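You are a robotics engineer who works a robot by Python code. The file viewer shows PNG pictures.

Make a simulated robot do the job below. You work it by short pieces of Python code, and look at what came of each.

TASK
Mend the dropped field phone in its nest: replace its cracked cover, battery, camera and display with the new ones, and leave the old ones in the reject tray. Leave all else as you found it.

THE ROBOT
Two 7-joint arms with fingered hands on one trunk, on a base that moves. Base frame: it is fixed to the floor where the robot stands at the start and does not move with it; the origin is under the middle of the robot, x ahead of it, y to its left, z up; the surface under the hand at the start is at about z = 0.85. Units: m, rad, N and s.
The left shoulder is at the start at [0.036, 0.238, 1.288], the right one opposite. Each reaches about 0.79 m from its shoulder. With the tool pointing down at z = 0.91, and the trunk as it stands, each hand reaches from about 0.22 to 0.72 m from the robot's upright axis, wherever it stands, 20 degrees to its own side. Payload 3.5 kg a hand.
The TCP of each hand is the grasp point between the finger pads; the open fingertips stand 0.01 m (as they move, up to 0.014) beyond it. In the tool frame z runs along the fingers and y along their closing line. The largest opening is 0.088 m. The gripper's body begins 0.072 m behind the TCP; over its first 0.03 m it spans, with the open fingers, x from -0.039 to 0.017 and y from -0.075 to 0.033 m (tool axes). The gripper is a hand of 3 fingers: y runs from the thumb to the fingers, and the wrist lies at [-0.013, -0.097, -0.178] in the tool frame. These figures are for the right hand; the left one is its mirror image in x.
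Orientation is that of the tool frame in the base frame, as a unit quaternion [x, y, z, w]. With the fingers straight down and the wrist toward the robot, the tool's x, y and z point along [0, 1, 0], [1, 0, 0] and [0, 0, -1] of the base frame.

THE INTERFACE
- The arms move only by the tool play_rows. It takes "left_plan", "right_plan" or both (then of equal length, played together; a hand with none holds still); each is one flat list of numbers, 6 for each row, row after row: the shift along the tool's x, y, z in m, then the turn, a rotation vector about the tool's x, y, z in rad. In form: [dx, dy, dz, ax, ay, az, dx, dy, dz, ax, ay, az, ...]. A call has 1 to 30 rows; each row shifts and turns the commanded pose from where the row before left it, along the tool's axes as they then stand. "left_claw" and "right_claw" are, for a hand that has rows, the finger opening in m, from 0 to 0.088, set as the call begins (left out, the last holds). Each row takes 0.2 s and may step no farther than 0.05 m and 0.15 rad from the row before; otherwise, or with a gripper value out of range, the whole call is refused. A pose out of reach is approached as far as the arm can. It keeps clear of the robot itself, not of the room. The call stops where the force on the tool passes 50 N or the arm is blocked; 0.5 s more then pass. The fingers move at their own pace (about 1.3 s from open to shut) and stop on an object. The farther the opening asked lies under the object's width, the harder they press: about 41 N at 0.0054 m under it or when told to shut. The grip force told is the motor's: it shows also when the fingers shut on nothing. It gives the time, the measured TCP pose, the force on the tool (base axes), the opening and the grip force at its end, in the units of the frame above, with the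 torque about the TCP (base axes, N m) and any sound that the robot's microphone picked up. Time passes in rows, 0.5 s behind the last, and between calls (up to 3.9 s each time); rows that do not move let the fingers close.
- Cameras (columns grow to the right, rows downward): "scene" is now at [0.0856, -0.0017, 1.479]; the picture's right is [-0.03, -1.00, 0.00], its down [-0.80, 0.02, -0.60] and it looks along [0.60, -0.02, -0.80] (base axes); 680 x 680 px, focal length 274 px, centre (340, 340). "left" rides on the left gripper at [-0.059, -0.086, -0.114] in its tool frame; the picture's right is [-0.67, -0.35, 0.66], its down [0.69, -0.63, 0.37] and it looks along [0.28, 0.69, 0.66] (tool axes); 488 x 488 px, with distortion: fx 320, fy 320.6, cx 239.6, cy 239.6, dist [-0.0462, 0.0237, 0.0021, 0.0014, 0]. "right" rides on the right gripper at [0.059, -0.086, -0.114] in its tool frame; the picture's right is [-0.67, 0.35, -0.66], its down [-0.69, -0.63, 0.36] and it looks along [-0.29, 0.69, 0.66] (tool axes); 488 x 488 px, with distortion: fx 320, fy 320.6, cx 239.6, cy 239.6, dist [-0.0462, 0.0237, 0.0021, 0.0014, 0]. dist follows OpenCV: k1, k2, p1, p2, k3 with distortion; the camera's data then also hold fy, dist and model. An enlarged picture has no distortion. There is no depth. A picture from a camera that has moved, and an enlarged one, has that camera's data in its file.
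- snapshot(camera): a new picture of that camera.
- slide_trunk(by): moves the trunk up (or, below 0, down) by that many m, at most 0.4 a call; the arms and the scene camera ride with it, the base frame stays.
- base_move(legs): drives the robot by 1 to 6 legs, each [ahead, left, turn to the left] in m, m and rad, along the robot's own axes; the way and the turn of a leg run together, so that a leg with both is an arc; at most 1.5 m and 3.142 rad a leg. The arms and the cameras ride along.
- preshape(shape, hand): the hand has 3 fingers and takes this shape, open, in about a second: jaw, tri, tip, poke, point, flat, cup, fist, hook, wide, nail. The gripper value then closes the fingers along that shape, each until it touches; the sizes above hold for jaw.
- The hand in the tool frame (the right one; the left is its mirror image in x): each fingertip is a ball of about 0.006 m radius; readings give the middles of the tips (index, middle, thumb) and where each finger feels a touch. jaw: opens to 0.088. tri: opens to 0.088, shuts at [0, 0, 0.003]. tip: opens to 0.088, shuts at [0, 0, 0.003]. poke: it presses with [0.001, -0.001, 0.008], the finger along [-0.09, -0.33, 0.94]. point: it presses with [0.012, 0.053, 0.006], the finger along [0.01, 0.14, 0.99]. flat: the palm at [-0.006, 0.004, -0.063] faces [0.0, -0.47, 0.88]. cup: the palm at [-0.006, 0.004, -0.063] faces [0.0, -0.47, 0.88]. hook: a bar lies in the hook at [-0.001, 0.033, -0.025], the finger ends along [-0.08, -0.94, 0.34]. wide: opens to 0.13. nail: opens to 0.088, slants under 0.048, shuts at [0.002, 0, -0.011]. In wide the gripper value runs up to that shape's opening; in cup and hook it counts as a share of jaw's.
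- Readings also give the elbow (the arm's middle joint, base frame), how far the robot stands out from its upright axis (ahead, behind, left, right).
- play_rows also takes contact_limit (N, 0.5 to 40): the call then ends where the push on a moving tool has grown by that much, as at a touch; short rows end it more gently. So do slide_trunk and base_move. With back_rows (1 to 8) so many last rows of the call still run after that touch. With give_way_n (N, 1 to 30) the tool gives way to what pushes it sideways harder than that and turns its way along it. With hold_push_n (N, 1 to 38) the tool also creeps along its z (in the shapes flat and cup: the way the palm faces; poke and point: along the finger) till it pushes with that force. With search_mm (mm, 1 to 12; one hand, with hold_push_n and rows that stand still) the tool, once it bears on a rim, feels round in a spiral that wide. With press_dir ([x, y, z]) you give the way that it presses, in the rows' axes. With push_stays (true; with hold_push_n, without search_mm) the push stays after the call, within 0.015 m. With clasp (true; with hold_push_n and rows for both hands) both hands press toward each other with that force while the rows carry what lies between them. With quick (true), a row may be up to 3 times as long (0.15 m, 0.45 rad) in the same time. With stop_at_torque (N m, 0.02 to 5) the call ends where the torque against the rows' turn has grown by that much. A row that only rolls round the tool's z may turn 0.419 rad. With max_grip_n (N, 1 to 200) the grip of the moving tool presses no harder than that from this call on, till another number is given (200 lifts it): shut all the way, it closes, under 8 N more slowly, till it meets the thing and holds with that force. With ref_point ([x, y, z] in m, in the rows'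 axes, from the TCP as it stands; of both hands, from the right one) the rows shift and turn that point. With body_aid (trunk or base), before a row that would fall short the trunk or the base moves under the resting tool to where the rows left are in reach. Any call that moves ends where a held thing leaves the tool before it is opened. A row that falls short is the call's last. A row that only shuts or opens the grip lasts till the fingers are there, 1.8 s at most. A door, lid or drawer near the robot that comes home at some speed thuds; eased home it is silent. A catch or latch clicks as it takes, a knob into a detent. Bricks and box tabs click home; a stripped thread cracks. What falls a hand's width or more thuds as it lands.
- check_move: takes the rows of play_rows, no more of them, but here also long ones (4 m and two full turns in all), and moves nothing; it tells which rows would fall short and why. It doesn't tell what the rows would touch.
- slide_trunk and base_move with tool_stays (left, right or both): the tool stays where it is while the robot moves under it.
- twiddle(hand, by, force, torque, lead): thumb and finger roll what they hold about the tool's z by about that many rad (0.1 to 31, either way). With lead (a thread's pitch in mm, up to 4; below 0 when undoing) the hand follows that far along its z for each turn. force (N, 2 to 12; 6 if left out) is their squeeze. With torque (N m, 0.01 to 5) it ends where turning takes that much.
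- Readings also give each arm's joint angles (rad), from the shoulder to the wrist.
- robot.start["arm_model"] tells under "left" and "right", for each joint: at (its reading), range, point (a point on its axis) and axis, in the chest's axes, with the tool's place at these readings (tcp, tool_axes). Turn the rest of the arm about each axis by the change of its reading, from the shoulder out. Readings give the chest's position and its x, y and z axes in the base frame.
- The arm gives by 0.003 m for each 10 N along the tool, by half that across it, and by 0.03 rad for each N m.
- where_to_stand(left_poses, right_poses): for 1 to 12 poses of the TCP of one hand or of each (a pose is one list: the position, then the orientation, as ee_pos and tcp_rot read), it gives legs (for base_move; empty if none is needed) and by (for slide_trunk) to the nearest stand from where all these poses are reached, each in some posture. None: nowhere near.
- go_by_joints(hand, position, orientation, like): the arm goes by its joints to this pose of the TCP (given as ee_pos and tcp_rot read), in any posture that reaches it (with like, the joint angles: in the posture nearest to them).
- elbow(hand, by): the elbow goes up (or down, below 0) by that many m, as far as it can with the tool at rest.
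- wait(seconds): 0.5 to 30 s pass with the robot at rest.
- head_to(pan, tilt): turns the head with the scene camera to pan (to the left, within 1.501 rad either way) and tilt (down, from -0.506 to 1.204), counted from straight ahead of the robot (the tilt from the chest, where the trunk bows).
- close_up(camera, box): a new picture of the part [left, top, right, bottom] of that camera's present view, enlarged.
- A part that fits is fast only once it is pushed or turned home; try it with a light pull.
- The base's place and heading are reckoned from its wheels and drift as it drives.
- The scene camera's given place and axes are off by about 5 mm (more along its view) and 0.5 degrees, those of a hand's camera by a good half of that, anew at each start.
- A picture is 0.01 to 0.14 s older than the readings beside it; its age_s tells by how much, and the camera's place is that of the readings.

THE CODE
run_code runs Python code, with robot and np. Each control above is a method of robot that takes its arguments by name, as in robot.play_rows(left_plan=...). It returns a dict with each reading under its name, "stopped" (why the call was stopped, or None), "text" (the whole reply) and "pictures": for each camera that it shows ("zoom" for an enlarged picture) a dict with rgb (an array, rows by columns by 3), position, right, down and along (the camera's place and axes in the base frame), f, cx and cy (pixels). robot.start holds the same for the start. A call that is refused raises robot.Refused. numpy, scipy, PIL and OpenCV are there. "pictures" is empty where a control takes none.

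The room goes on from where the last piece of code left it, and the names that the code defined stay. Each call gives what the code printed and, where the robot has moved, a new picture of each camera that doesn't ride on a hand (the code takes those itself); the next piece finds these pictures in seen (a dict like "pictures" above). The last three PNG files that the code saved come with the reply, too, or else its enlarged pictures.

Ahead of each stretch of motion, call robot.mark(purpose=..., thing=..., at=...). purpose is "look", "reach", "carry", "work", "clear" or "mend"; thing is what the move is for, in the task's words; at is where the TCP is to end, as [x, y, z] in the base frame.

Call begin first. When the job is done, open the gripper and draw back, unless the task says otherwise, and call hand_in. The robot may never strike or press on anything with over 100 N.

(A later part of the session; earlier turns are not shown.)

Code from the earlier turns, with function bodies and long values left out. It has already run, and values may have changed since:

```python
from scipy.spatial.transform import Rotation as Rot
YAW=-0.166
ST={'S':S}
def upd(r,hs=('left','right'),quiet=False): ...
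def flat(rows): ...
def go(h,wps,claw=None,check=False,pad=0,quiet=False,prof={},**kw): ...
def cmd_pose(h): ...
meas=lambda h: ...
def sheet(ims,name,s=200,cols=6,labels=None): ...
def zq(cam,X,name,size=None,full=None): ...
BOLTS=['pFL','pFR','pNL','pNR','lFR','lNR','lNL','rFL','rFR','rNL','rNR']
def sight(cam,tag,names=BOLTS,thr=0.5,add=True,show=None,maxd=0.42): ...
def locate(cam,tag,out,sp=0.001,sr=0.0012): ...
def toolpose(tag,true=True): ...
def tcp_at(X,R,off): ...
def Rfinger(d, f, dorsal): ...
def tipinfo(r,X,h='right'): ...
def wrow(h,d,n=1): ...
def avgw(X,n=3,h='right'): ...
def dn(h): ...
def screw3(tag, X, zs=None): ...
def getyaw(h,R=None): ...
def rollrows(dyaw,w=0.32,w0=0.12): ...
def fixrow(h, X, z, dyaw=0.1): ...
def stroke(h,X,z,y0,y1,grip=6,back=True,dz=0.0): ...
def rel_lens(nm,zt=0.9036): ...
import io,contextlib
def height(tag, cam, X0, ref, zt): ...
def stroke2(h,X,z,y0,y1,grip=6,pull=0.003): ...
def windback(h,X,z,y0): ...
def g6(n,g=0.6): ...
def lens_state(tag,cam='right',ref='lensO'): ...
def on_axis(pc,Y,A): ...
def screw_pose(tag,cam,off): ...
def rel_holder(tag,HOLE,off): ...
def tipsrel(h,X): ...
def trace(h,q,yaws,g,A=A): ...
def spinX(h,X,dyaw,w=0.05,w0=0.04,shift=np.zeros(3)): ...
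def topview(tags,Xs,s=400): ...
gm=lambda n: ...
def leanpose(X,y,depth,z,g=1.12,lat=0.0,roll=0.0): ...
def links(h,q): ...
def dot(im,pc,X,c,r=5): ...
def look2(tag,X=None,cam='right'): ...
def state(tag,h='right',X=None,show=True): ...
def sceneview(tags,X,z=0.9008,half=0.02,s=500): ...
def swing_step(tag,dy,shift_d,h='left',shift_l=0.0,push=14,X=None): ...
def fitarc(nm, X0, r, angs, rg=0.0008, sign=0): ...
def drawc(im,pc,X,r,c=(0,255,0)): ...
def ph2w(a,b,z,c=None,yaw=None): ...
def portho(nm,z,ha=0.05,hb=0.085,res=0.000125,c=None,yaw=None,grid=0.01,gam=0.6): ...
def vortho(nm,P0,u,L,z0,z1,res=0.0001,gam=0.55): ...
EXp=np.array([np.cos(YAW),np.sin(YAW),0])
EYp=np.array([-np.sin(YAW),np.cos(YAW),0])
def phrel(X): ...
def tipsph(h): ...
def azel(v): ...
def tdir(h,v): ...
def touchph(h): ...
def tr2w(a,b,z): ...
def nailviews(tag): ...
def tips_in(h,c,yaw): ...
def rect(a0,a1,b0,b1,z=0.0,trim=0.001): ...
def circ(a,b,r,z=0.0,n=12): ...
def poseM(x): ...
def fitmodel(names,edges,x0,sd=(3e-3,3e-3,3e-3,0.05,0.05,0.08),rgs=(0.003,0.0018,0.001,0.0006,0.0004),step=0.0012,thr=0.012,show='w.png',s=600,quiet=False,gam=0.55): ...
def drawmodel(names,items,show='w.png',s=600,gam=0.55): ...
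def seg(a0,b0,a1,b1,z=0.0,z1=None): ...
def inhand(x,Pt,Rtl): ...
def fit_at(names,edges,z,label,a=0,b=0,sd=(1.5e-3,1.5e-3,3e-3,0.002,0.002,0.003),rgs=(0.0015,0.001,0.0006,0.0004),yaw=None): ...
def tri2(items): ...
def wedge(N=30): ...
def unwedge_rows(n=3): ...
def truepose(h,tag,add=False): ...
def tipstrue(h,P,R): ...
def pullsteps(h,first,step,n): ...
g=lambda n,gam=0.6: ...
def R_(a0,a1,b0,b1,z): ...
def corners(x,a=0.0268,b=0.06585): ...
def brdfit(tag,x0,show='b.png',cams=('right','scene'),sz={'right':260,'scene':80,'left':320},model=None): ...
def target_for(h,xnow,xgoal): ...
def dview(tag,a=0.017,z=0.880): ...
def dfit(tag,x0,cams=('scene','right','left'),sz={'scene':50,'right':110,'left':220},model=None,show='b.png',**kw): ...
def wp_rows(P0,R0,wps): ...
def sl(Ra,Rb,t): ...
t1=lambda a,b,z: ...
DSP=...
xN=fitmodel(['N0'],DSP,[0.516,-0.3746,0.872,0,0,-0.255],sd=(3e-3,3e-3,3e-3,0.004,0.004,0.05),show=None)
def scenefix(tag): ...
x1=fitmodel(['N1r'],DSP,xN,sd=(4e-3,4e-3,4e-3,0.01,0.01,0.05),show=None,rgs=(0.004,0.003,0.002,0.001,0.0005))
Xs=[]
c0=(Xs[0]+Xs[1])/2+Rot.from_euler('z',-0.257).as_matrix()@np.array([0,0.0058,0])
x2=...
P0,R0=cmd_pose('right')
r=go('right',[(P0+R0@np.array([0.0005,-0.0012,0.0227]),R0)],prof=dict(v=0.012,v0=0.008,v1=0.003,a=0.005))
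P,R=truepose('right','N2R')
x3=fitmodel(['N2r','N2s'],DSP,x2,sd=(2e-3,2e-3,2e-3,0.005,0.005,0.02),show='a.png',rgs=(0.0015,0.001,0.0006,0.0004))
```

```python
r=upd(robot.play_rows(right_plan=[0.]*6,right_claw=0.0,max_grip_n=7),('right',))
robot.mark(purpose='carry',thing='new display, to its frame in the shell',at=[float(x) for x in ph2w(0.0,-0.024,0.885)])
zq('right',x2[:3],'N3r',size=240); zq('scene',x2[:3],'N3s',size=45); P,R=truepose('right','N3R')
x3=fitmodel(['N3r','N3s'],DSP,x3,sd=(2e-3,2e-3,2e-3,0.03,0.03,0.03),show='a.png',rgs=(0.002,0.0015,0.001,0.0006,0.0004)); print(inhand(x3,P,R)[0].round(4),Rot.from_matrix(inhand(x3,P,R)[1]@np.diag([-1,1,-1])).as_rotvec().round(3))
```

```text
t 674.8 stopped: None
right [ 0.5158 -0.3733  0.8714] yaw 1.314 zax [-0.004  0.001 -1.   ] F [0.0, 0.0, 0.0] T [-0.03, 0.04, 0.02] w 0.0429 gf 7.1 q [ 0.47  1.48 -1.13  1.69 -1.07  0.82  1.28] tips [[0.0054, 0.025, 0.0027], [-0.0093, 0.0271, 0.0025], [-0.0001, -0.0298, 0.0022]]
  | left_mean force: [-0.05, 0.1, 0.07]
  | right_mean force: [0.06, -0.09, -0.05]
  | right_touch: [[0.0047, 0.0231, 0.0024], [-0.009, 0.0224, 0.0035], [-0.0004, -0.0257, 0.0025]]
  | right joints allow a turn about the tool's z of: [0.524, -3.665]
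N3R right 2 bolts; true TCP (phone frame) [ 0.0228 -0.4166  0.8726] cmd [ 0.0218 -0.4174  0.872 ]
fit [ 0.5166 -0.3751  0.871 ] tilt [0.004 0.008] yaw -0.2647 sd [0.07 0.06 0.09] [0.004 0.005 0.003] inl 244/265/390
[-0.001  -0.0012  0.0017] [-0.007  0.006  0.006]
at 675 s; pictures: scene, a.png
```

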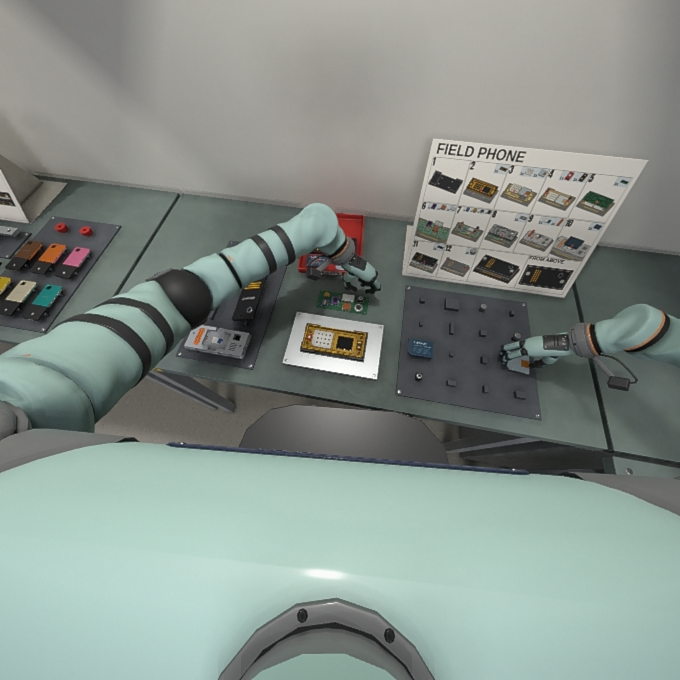

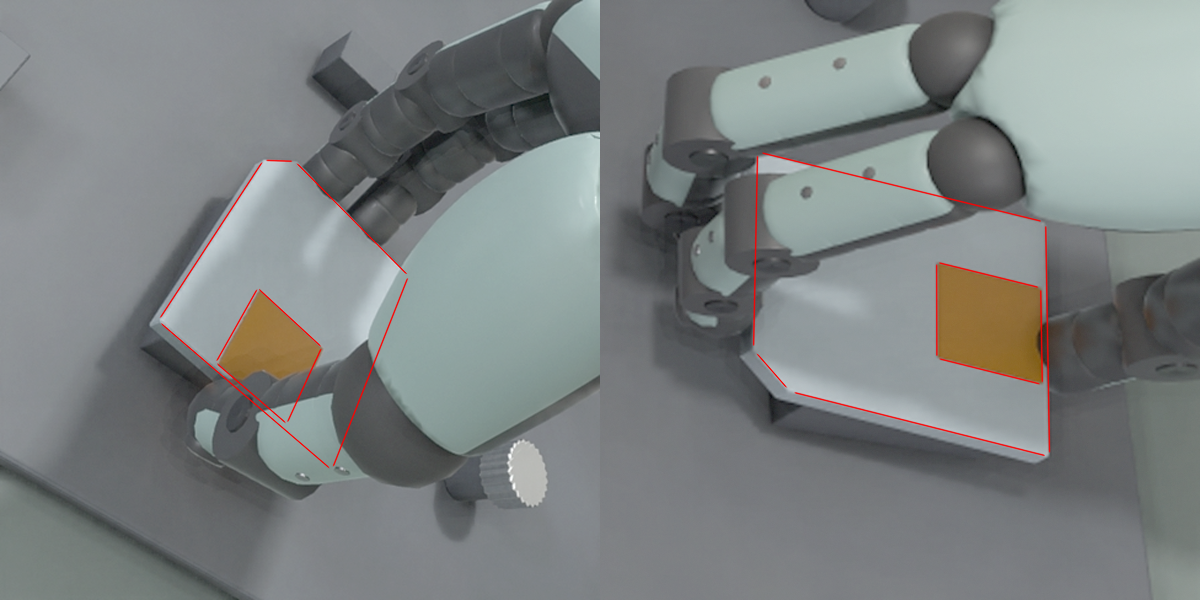

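```python
xg=np.r_[ph2w(0.0012,-0.0238,0.8915),0,0,YAW]
Pg,Rg=target_for('right',x3,xg); P0,R0=cmd_pose('right'); print(phrel(Pg))
r=go('right',[(P0+[0,0,0.040],R0),(np.r_[Pg[:2],0.914],Rg),(Pg,Rg)],prof=dict(v=0.04,v0=0.007,v1=0.004,a=0.009,blend=0.02))
WIN=rect(-16.8,16.8,-18.85,18.85,0)
def dpair(tag,z):
    scenefix(tag+'S'); P,R=truepose('right',tag+'R')
    X=ph2w(0.0,-0.024,z); zq('right',X,tag+'r',size=250); zq('scene',X,tag+'s',size=45); return P,R
P,R=dpair('N4',0.885)
x4=fitmodel(['N4r','N4s'],DSP,xg,sd=(2e-3,2e-3,2e-3,0.03,0.03,0.03),show='a.png',s=800); print(phrel(x4[:3]).round(4),inhand(x4,P,R)[0].round(4))
```

```text
[-0.0007 -0.0234  0.8925]
t 679.0 stopped: None
right [0.5564 0.0185 0.8918] yaw 1.407 zax [ 0.008 -0.005 -1.   ] F [0.2, -0.4, 0.6] T [-0.01, 0.01, 0.01] w 0.0426 gf 7.7 q [ 0.86  0.61 -1.27  1.85 -2.38  0.97  2.76] tips [[0.0054, 0.025, 0.0027], [-0.0097, 0.0255, 0.0023], [-0.0003, -0.0302, 0.002]]
  | right_touch: [[0.0045, 0.0217, 0.0029], [-0.0092, 0.022, 0.0028], [-0.0003, -0.0255, 0.0018]]
  | right joints allow a turn about the tool's z of: [0.349, -1.396]
N4S used ['pNL', 'pNR', 'lNR', 'lNL', 'rNL', 'rNR'] cam shift mm [ 0.04 -0.12 -0.1 ] rot [0.  0.  0.3] res 0.2
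N4R right 2 bolts; true TCP (phone frame) [-0.0012 -0.0224  0.8925] cmd [-0.0005 -0.0232  0.892 ]
fit [0.5575 0.0169 0.8917] tilt [-0.032 -0.09 ] yaw -0.1736 sd [0.13 0.08 0.24] [0.009 0.011 0.005] inl 172/209/390
[-0.0008 -0.0246  0.8917] [-0.0004 -0.0022  0.0008]
at 679 s; pictures: scene, a.png
```

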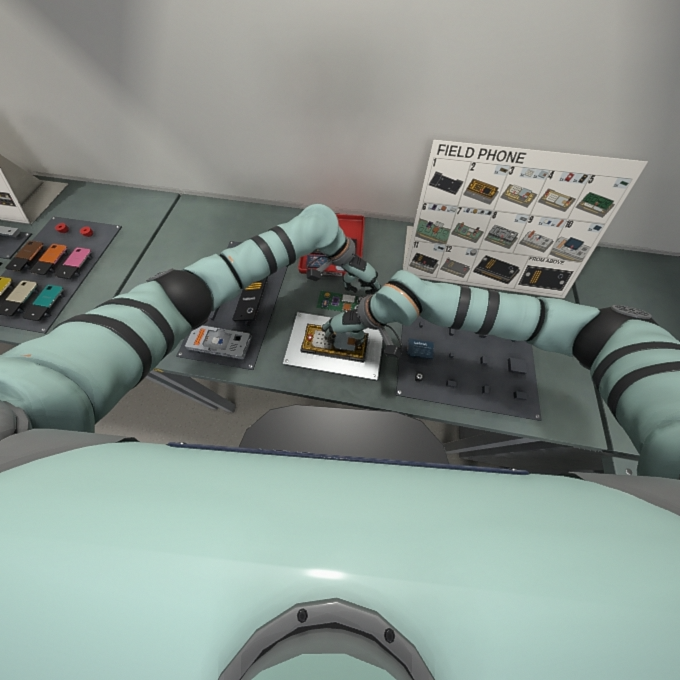

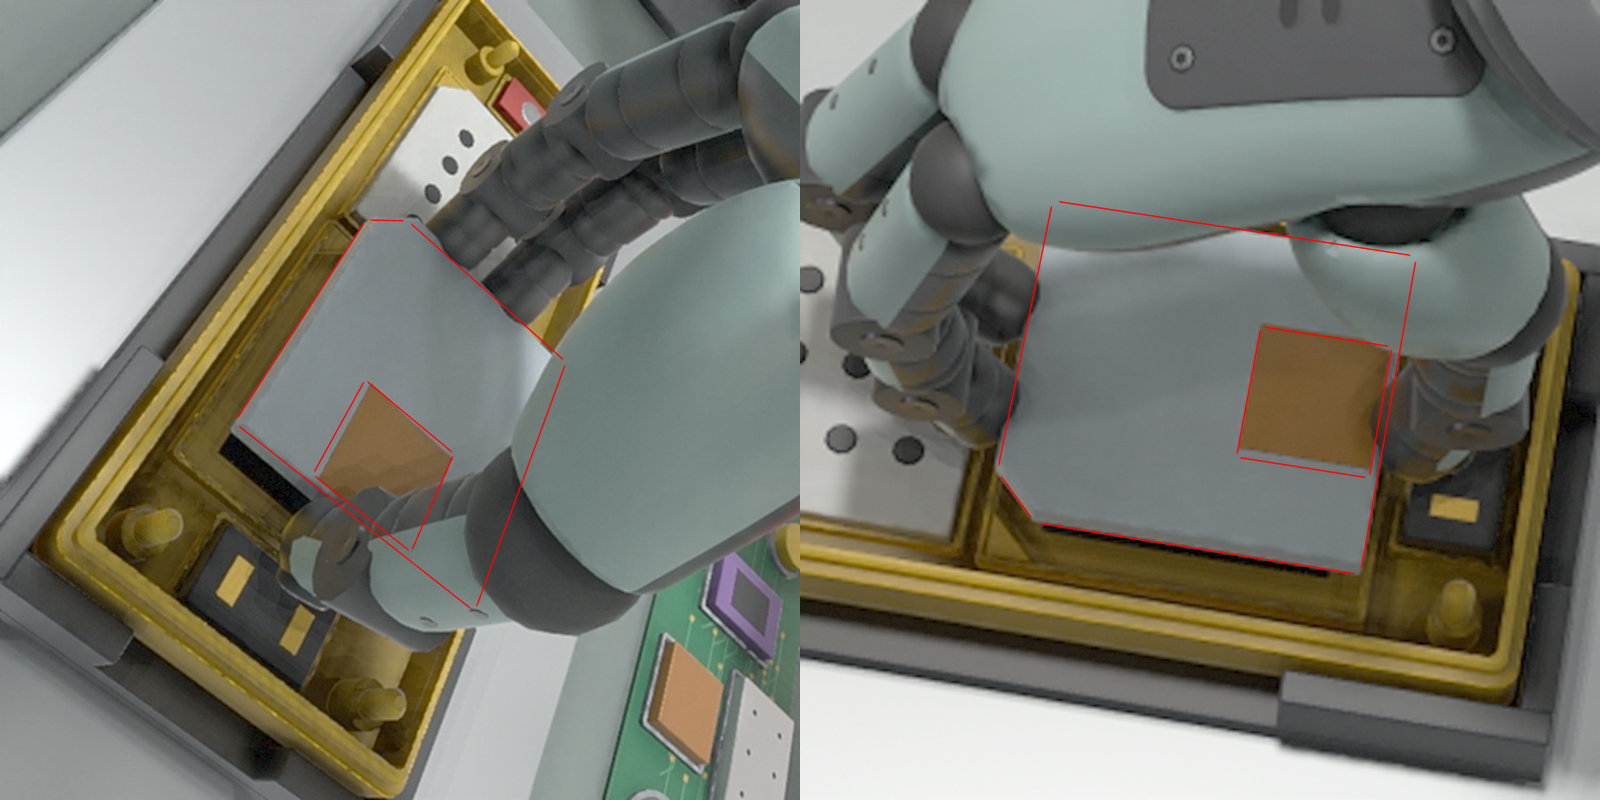

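```python
P3,R3=toolpose('N3R'); ih=inhand(x3,P3,R3)
def from_hand(ih,P,R):
    M=R@ih[1]; yaw=np.arctan2(M[1,0],M[0,0]); rv=Rot.from_matrix(Rot.from_euler('z',-yaw).as_matrix()@M).as_rotvec(); return np.r_[P+R@ih[0],rv[0],rv[1],yaw+rv[2]]
xp=from_hand(ih,P,R); print(phrel(xp[:3]).round(4),xp[3:].round(3))
DS2=rect(-9,9,-22.8,-5.8,0.0001,trim=0.0005)+seg(-21.85,-23,-21.85,17,-0.004)+seg(21,23.85,-15,23.85)+seg(21,-23.85,-21,-23.85,-0.004)
x4=fitmodel(['N4r','N4s'],DS2,xp,sd=(1e-3,1e-3,1e-3,0.01,0.01,0.01),show=None,rgs=(0.001,0.0006,0.0004)); print(phrel(x4[:3]).round(4),inhand(x4,P,R)[0].round(4))
SHL=rect(-23.4,23.4,-25.4,25.4,0.0019)+circ(11.8-0.0,23.8+12.3,2.0,0.0037)
xfr=np.r_[ph2w(0.0012,-0.0238,0.8712),0,0,YAW]
drawmodel(['N4r','N4s'],[(DS2,x4,(255,0,0)),(rect(-23.4,23.4,-25.4,25.4,0.0019,trim=0)+rect(-16.8,16.8,-19.85,17.85,0,trim=0),xfr,(0,255,0))],'a.png',900,0.45)
```

```text
[-0.0002 -0.0236  0.8909] [ 0.005 -0.004 -0.17 ]
fit [0.5584 0.0169 0.8915] tilt [-0.007  0.012] yaw -0.1680 sd [0.09 0.06 0.16] [0.006 0.011 0.004] inl 206/228/304
[ 0.0001 -0.0245  0.8915] [-0.0013 -0.0021  0.0011]
at 679 s; pictures: a.png
```

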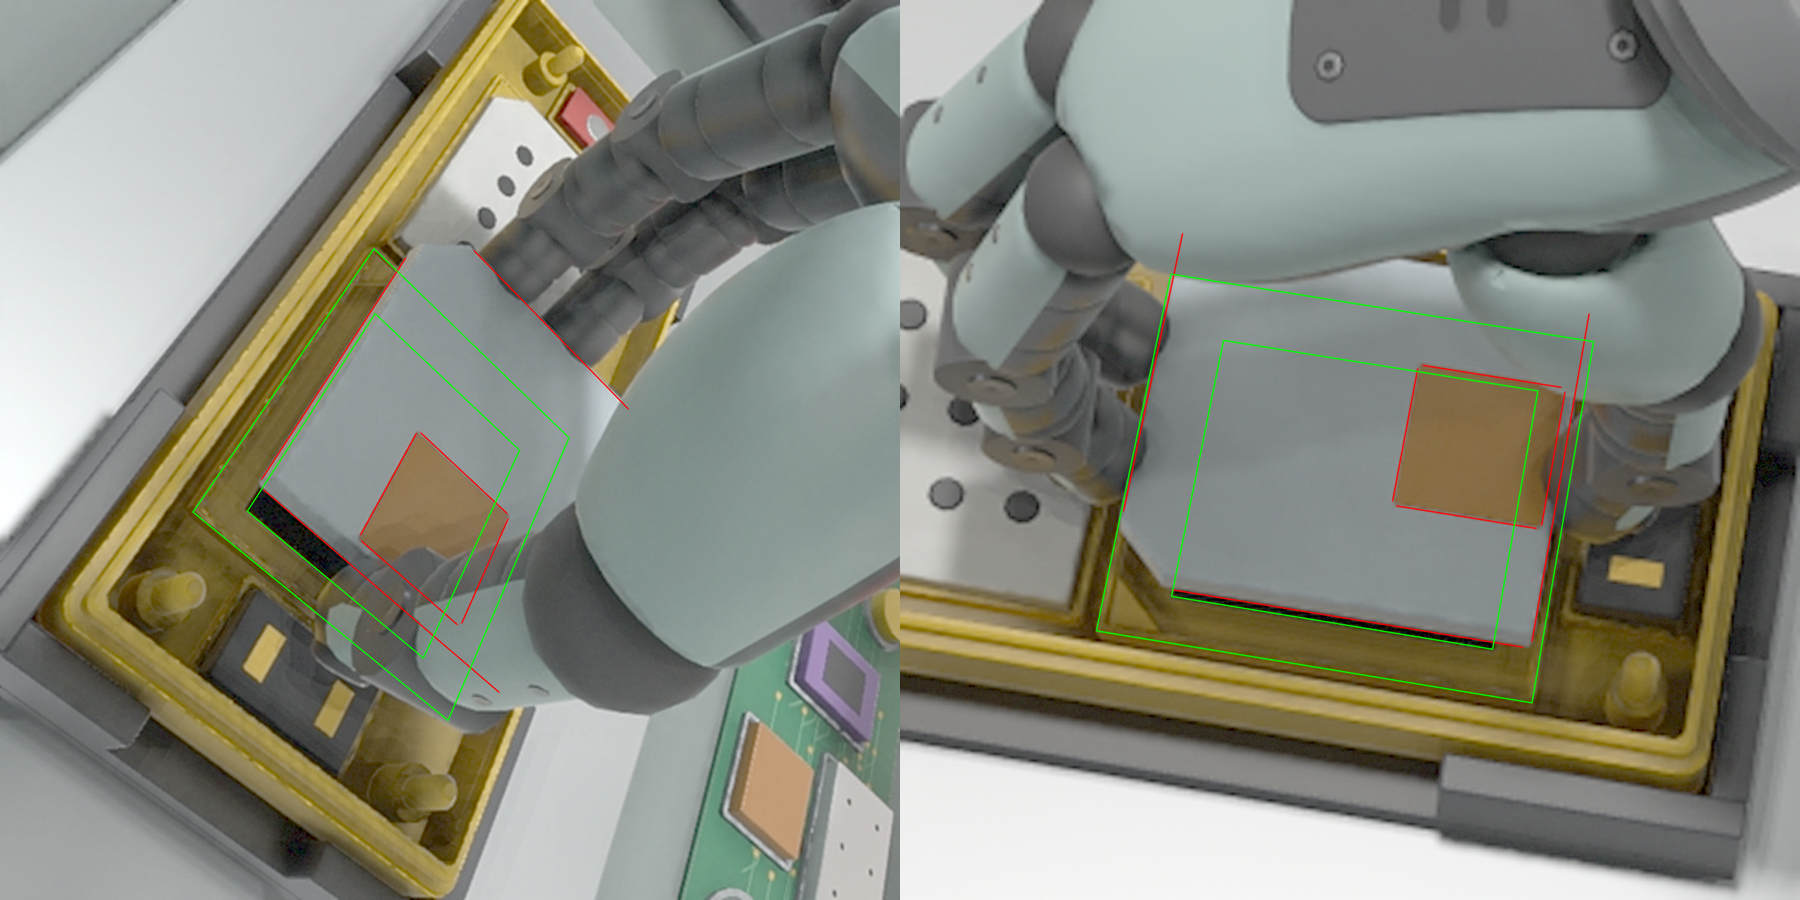

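```python
r=upd(robot.play_rows(right_plan=wrow('right',0.0011*EXp+0.0007*EYp+[0,0,-0.0045],2)+wrow('right',[0,0,-0.003],2),contact_limit=1.5),('right',))
def dmeas(tag,z):
    P,R=dpair(tag,z); xp=from_hand(inhand(x4,*toolpose('N4R')),P,R)
    x=fitmodel([tag+'r',tag+'s'],DS2,xp,sd=(1e-3,1e-3,1e-3,0.01,0.01,0.01),show=None,rgs=(0.001,0.0006,0.0004)); print(phrel(x[:3]).round(4),inhand(x,P,R)[0].round(4))
    drawmodel([tag+'r',tag+'s'],[(DS2,x,(255,0,0)),(rect(-23.4,23.4,-25.4,25.4,0.0019,trim=0),xfr,(0,255,0))],'a.png',900,0.45); return x
x5=dmeas('N5',0.88)
```

```text
t 680.7 stopped: stopped in row 4 (right hand): the force on the tool changed by as much as was asked; the commanded pose now lies on the row's line, as far along as the tool got
right [0.5588 0.0178 0.886 ] yaw 1.407 zax [ 0.007 -0.007 -1.   ] F [0.5, 0.0, 1.2] T [-0.06, -0.01, -0.02] w 0.0428 gf 7.2 q [ 0.85  0.61 -1.28  1.83 -2.37  0.96  2.74] tips [[0.0054, 0.025, 0.0027], [-0.0097, 0.0255, 0.0023], [-0.0003, -0.0302, 0.002]]
  | right_touch: [[0.0049, 0.0223, 0.0033], [-0.0089, 0.0226, 0.0027], [-0.0004, -0.0276, 0.0036]]
  | right joints allow a turn about the tool's z of: [0.349, -1.396]
  | stopped in row 4 (right hand): the force on the tool changed by as much as was asked; the commanded pose now lies on the row's line, as far along as the tool got
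N5S used ['pNL', 'pNR', 'lNR', 'lNL', 'rNL', 'rNR'] cam shift mm [ 0.05 -0.19 -0.2 ] rot [ 0.  -0.1  0.2] res 0.3
N5R right 2 bolts; true TCP (phone frame) [ 0.0009 -0.0222  0.8859] cmd [ 0.0004 -0.0226  0.885 ]
fit [0.5601 0.0162 0.8856] tilt [-0.021  0.025] yaw -0.1714 sd [0.1  0.07 0.17] [0.006 0.012 0.004] inl 208/222/304
[ 0.0019 -0.0249  0.8856] [-0.001  -0.0026  0.0003]
at 681 s; pictures: scene, a.png
```

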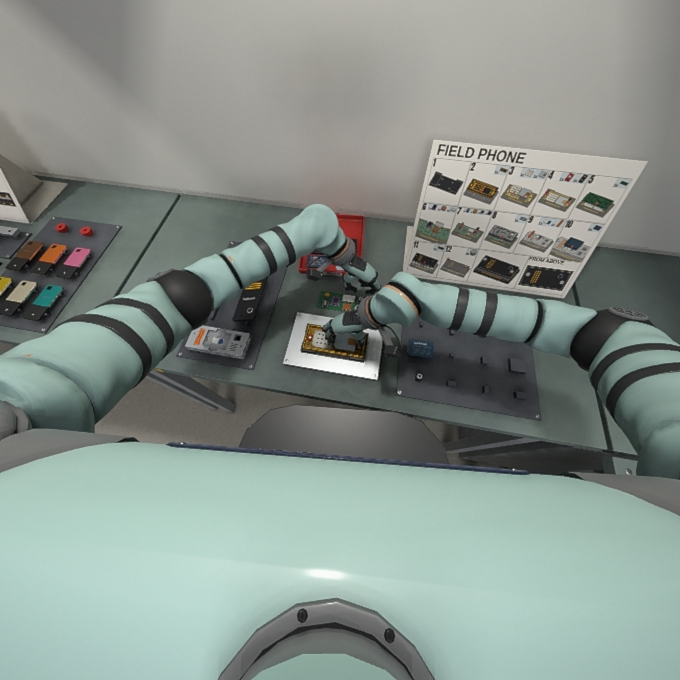

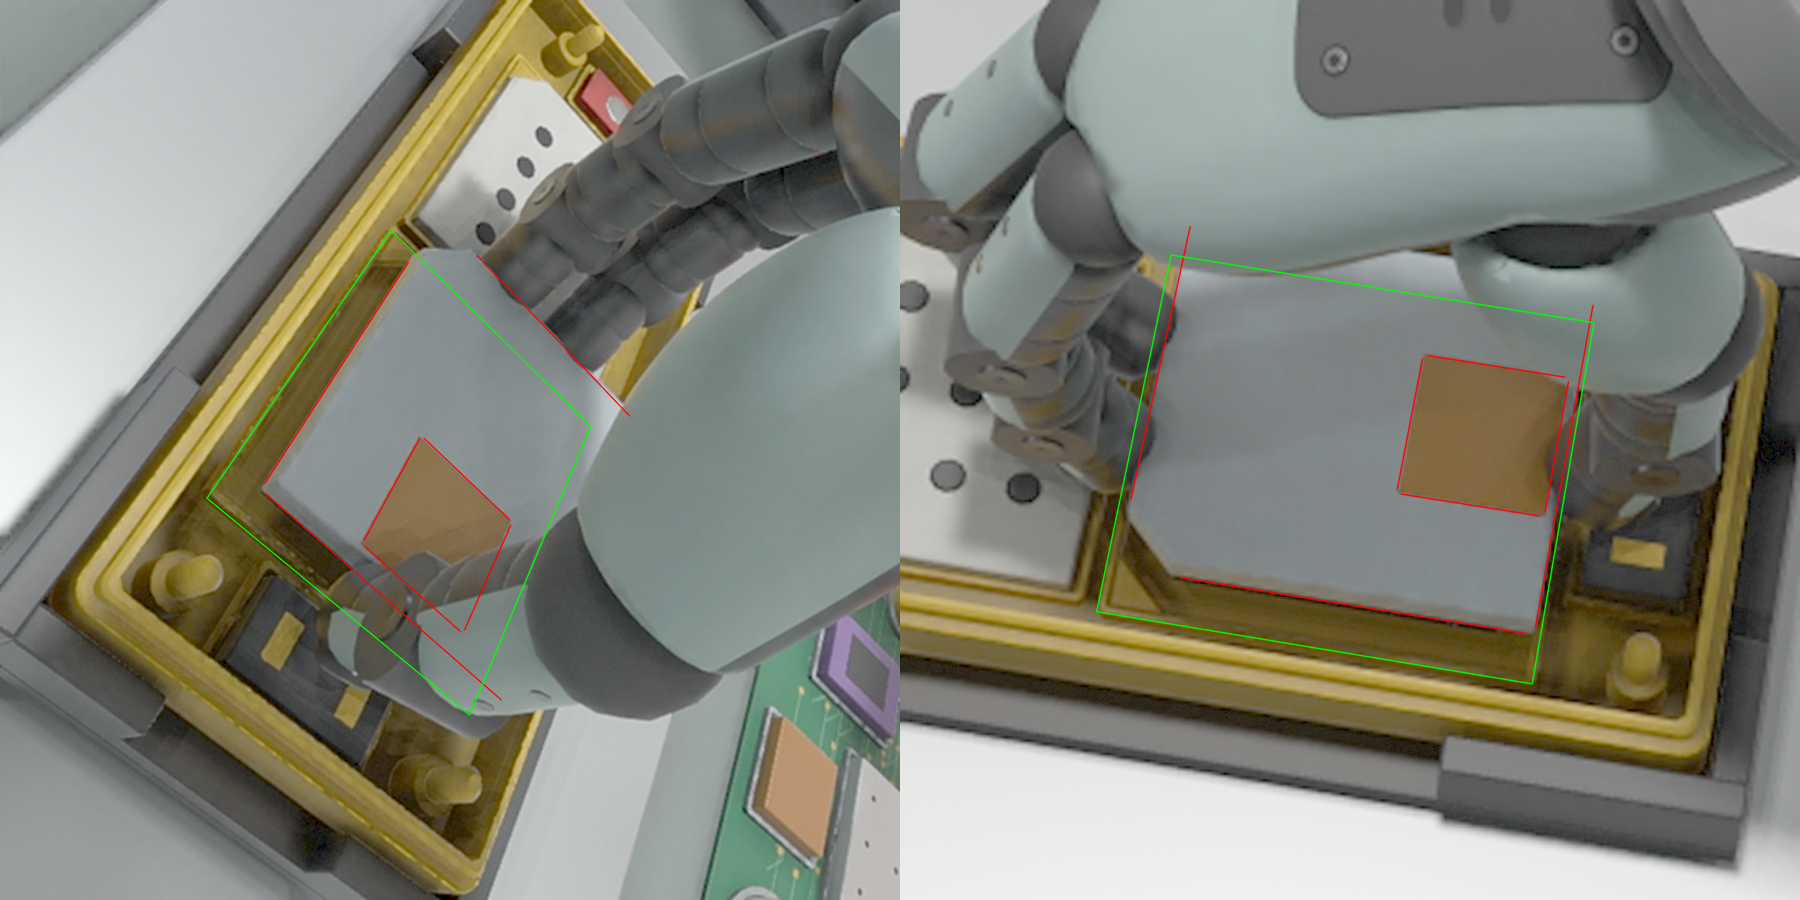

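```python
P0,R0=cmd_pose('right')
rw=np.r_[R0.T@(-0.0005*EXp+0.0011*EYp+[0,0,0.0009]),0,0,-0.005]
r=upd(robot.play_rows(right_plan=flat([rw])),('right',))
x6=dmeas('N6',0.88)
```

```text
t 681.2 stopped: None
right [0.557  0.0198 0.8858] yaw 1.415 zax [ 0.007 -0.009 -1.   ] F [0.1, 0.1, -0.4] T [0.03, -0.03, 0.02] w 0.0428 gf 6.2 q [ 0.85  0.6  -1.28  1.83 -2.37  0.96  2.73] tips [[0.0054, 0.025, 0.0027], [-0.0097, 0.0255, 0.0023], [-0.0003, -0.0302, 0.002]]
  | right_touch: [[0.0057, 0.022, 0.0031], [-0.0084, 0.022, 0.003], [0.0001, -0.0265, 0.0016]]
  | right joints allow a turn about the tool's z of: [0.349, -1.396]
N6S used ['pNL', 'pNR', 'lNR', 'lNL', 'rNL', 'rNR'] cam shift mm [ 0.04 -0.21 -0.13] rot [ 0.  -0.1  0.2] res 0.3
N6R right 2 bolts; true TCP (phone frame) [-0.0001 -0.0214  0.8867] cmd [ 0.0002 -0.0214  0.886 ]
fit [0.5596 0.0177 0.8856] tilt [-0.011  0.018] yaw -0.1597 sd [0.09 0.06 0.16] [0.006 0.01  0.004] inl 205/223/304
[ 0.0011 -0.0235  0.8856] [-0.0012 -0.0021  0.0011]
at 681 s; pictures: scene, a.png
```

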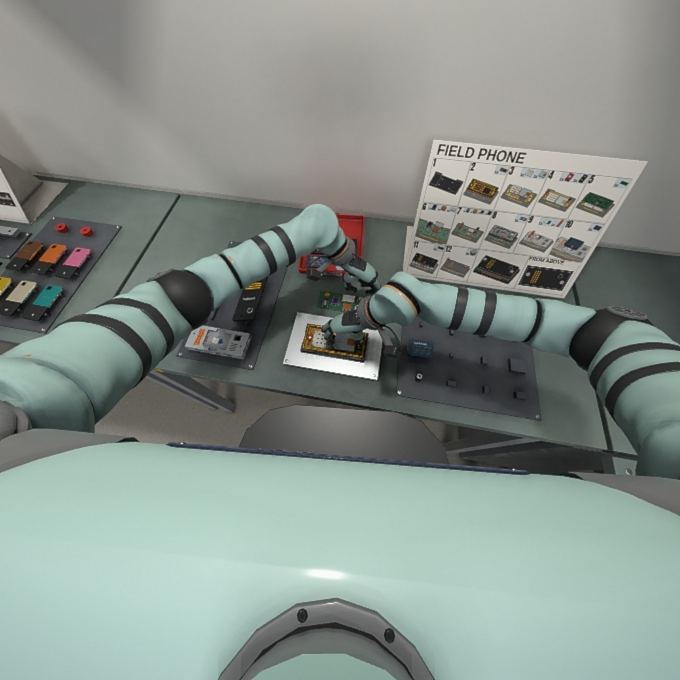

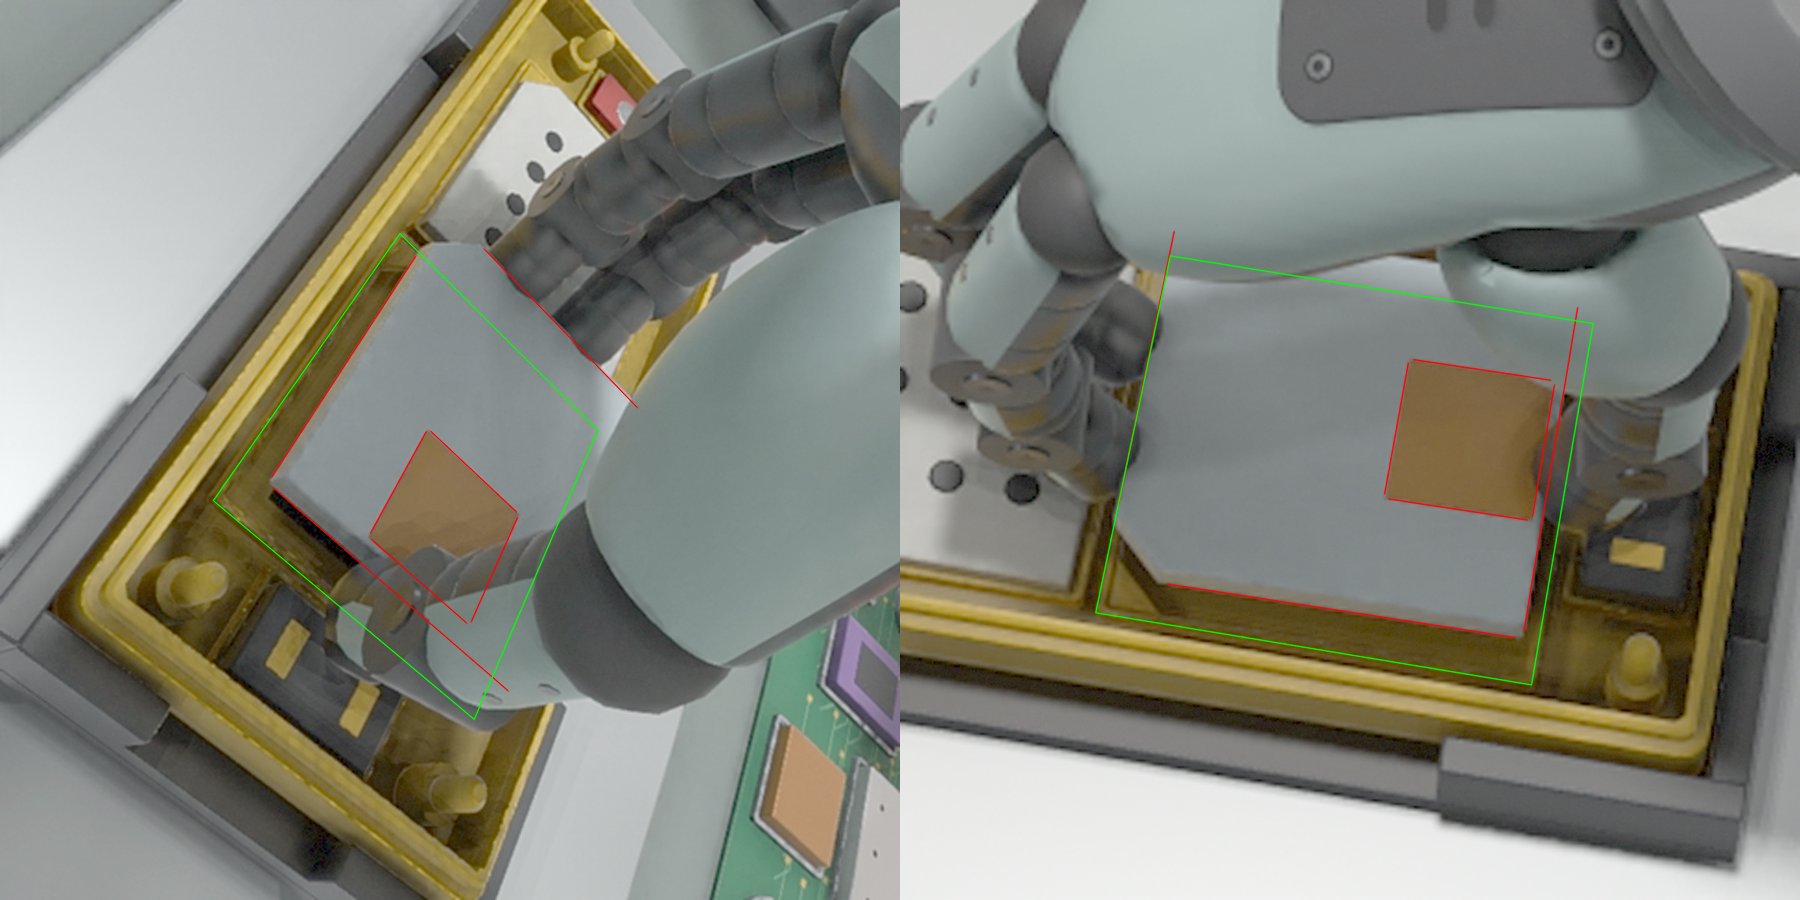

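```python
robot.mark(purpose='clear',thing='new display',at=[float(x) for x in cmd_pose('right')[0]])
r=upd(robot.play_rows(right_plan=[0.]*6,right_claw=0.054),('right',))
P,R=dpair('N7',0.876)
x7=fitmodel(['N7r','N7s'],DSP,[*ph2w(0.0012,-0.0238,0.876),0,0,YAW],sd=(2e-3,2e-3,2e-3,0.04,0.04,0.03),show='a.png',s=900,gam=0.45); print(phrel(x7[:3]).round(4))
sheet([g('N7r',0.45),g('N7s',0.45)],'b.png',s=900,cols=2)
```

```text
t 682.5 stopped: None
right [0.5569 0.02   0.886 ] yaw 1.415 zax [ 0.008 -0.007 -1.   ] F [0.3, -0.2, 0.4] T [-0.03, 0.01, 0.0] w 0.054 gf 0.0 q [ 0.85  0.6  -1.28  1.83 -2.37  0.96  2.73] tips [[0.0047, 0.0328, 0.0029], [-0.0091, 0.0317, 0.0031], [0.0002, -0.0349, 0.0031]]
  | left_mean force: [0.01, -0.18, -0.08]
  | right_mean force: [0.07, -0.07, -0.13]
  | right joints allow a turn about the tool's z of: [0.349, -1.396]
N7S used ['pNL', 'pNR', 'lNR', 'lNL', 'rNL', 'rNR'] cam shift mm [ 0.03 -0.1  -0.12] rot [0.  0.  0.3] res 0.2
N7R right 2 bolts; true TCP (phone frame) [-0.0002 -0.0213  0.8869] cmd [ 0.0001 -0.0214  0.886 ]
fit [0.5589 0.0169 0.8762] tilt [0.014 0.003] yaw -0.1633 sd [0.08 0.05 0.14] [0.005 0.004 0.003] inl 313/322/390
[ 0.0006 -0.0244  0.8762]
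at 683 s; pictures: scene, a.png, b.png
```

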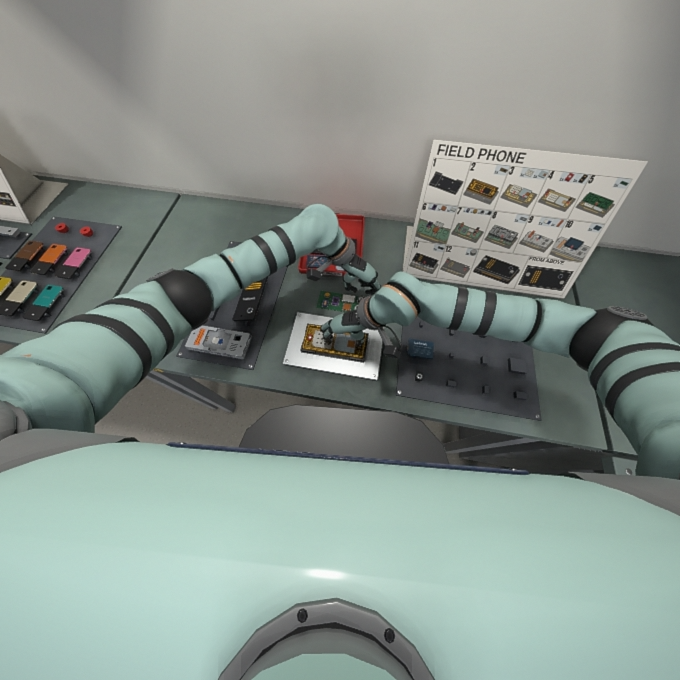

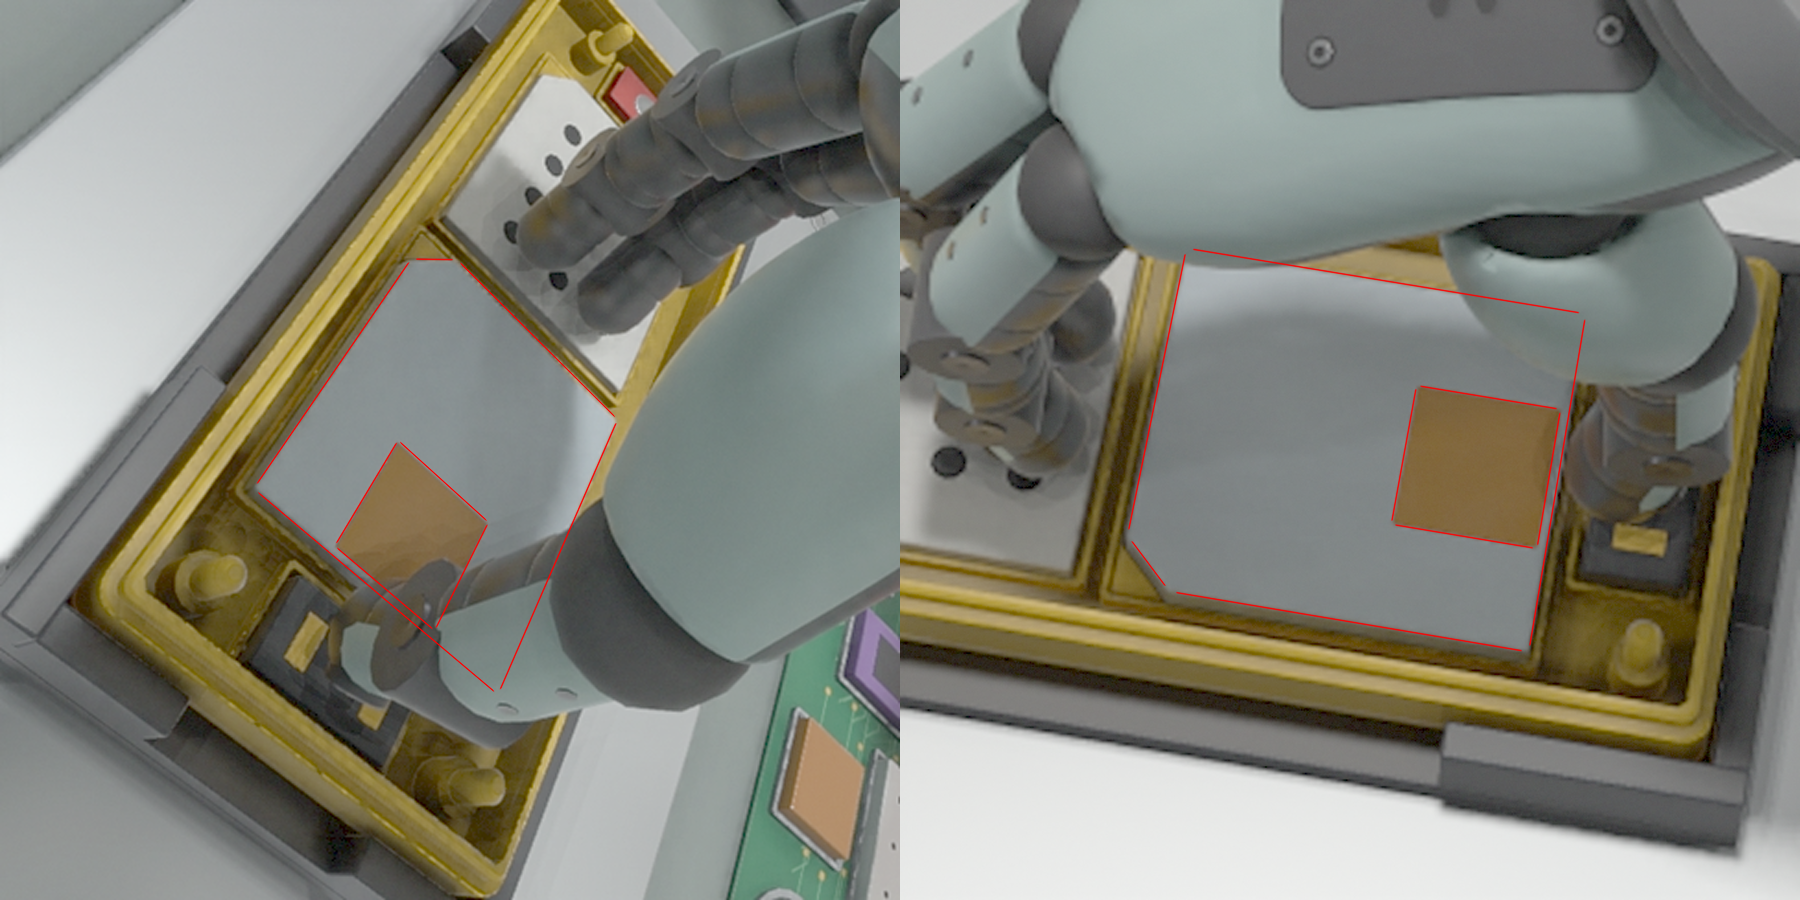

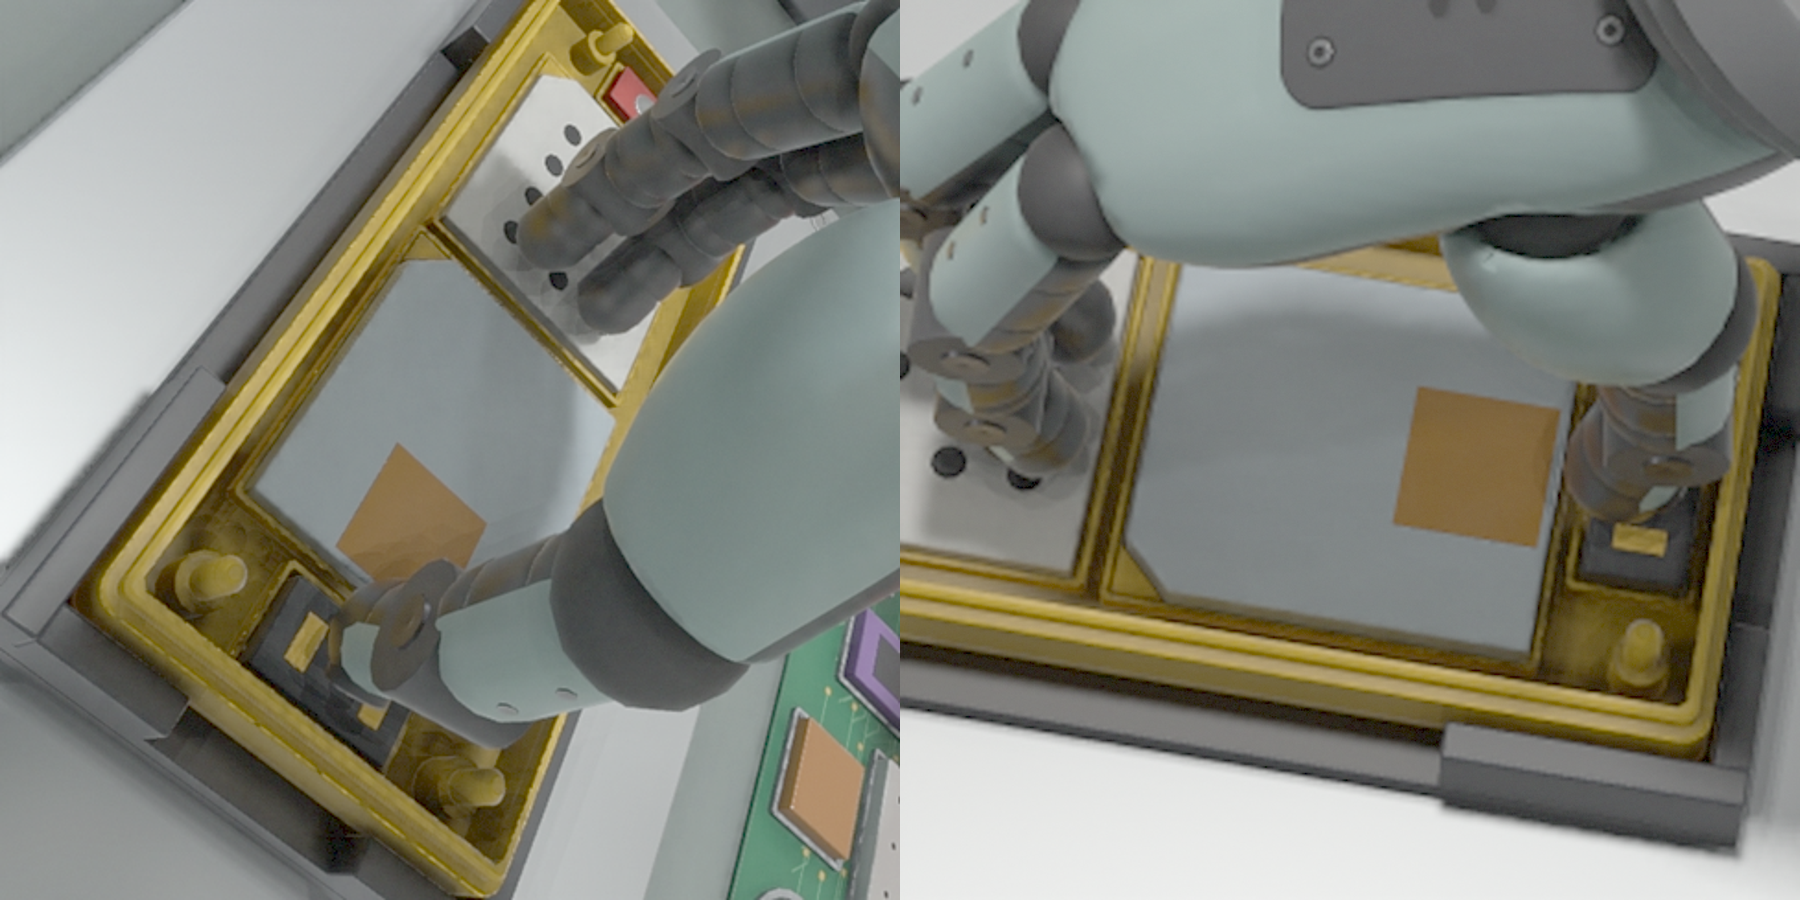

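```python
robot.mark(purpose='work',thing='new display, pressed home',at=[float(x) for x in ph2w(0.0005,-0.024,0.885)])
r=upd(robot.play_rows(right_plan=wrow('right',[0,0,0.005],1)+wrow('right',-0.002*EYp,1),right_claw=0.026),('right',),True)
r=upd(robot.play_rows(right_plan=wrow('right',[0,0,-0.005],2)+[0.]*18,hold_push_n=7),('right',))
print(tipsph('right'),touchph('right'))
P,R=dpair('N8',0.876)
x8=fitmodel(['N8r','N8s'],DSP,x7,sd=(2e-3,2e-3,2e-3,0.04,0.04,0.03),show='a.png',s=900,gam=0.45,rgs=(0.001,0.0006,0.0004)); print(phrel(x8[:3]).round(4))
```

```text
t 684.8 stopped: None
right [0.5588 0.0187 0.8865] yaw 1.415 zax [ 0.008 -0.005 -1.   ] F [0.3, 0.6, 9.6] T [-0.01, 0.07, 0.02] w 0.0263 gf 0.1 q [ 0.85  0.6  -1.27  1.82 -2.37  0.96  2.72] tips [[0.0049, 0.0198, 0.0035], [-0.0095, 0.0192, 0.0031], [0.0004, -0.0207, 0.0033]]
  | left_mean force: [0.08, -0.13, 0.04]
  | right_mean force: [-0.15, 0.36, 9.31]
  | right_touch: [[0.0081, 0.0193, 0.01], [-0.0055, 0.0182, 0.0105], [0.0035, -0.0246, 0.0097]]
  | right joints allow a turn about the tool's z of: [0.349, -1.396]
[[-0.0049 -0.0029  0.8829]
 [ 0.0095 -0.0034  0.8834]
 [ 0.     -0.0434  0.8833]] [array([-0.008 , -0.0035,  0.8764]), array([ 0.0056, -0.0044,  0.876 ]), array([-0.003 , -0.0473,  0.8769])]
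N8S used ['pNL', 'pNR', 'lNR', 'lNL', 'rNL', 'rNR'] cam shift mm [ 0.01 -0.19 -0.11] rot [ 0.  -0.   0.2] res 0.2
N8R right 2 bolts; true TCP (phone frame) [ 0.0002 -0.0229  0.886 ] cmd [-0.0006 -0.0228  0.8826]
fit [0.559  0.0169 0.876 ] tilt [0.012 0.004] yaw -0.1652 sd [0.09 0.07 0.16] [0.005 0.004 0.003] inl 256/282/390
[ 0.0007 -0.0244  0.876 ]
at 686 s; pictures: scene, a.png
```

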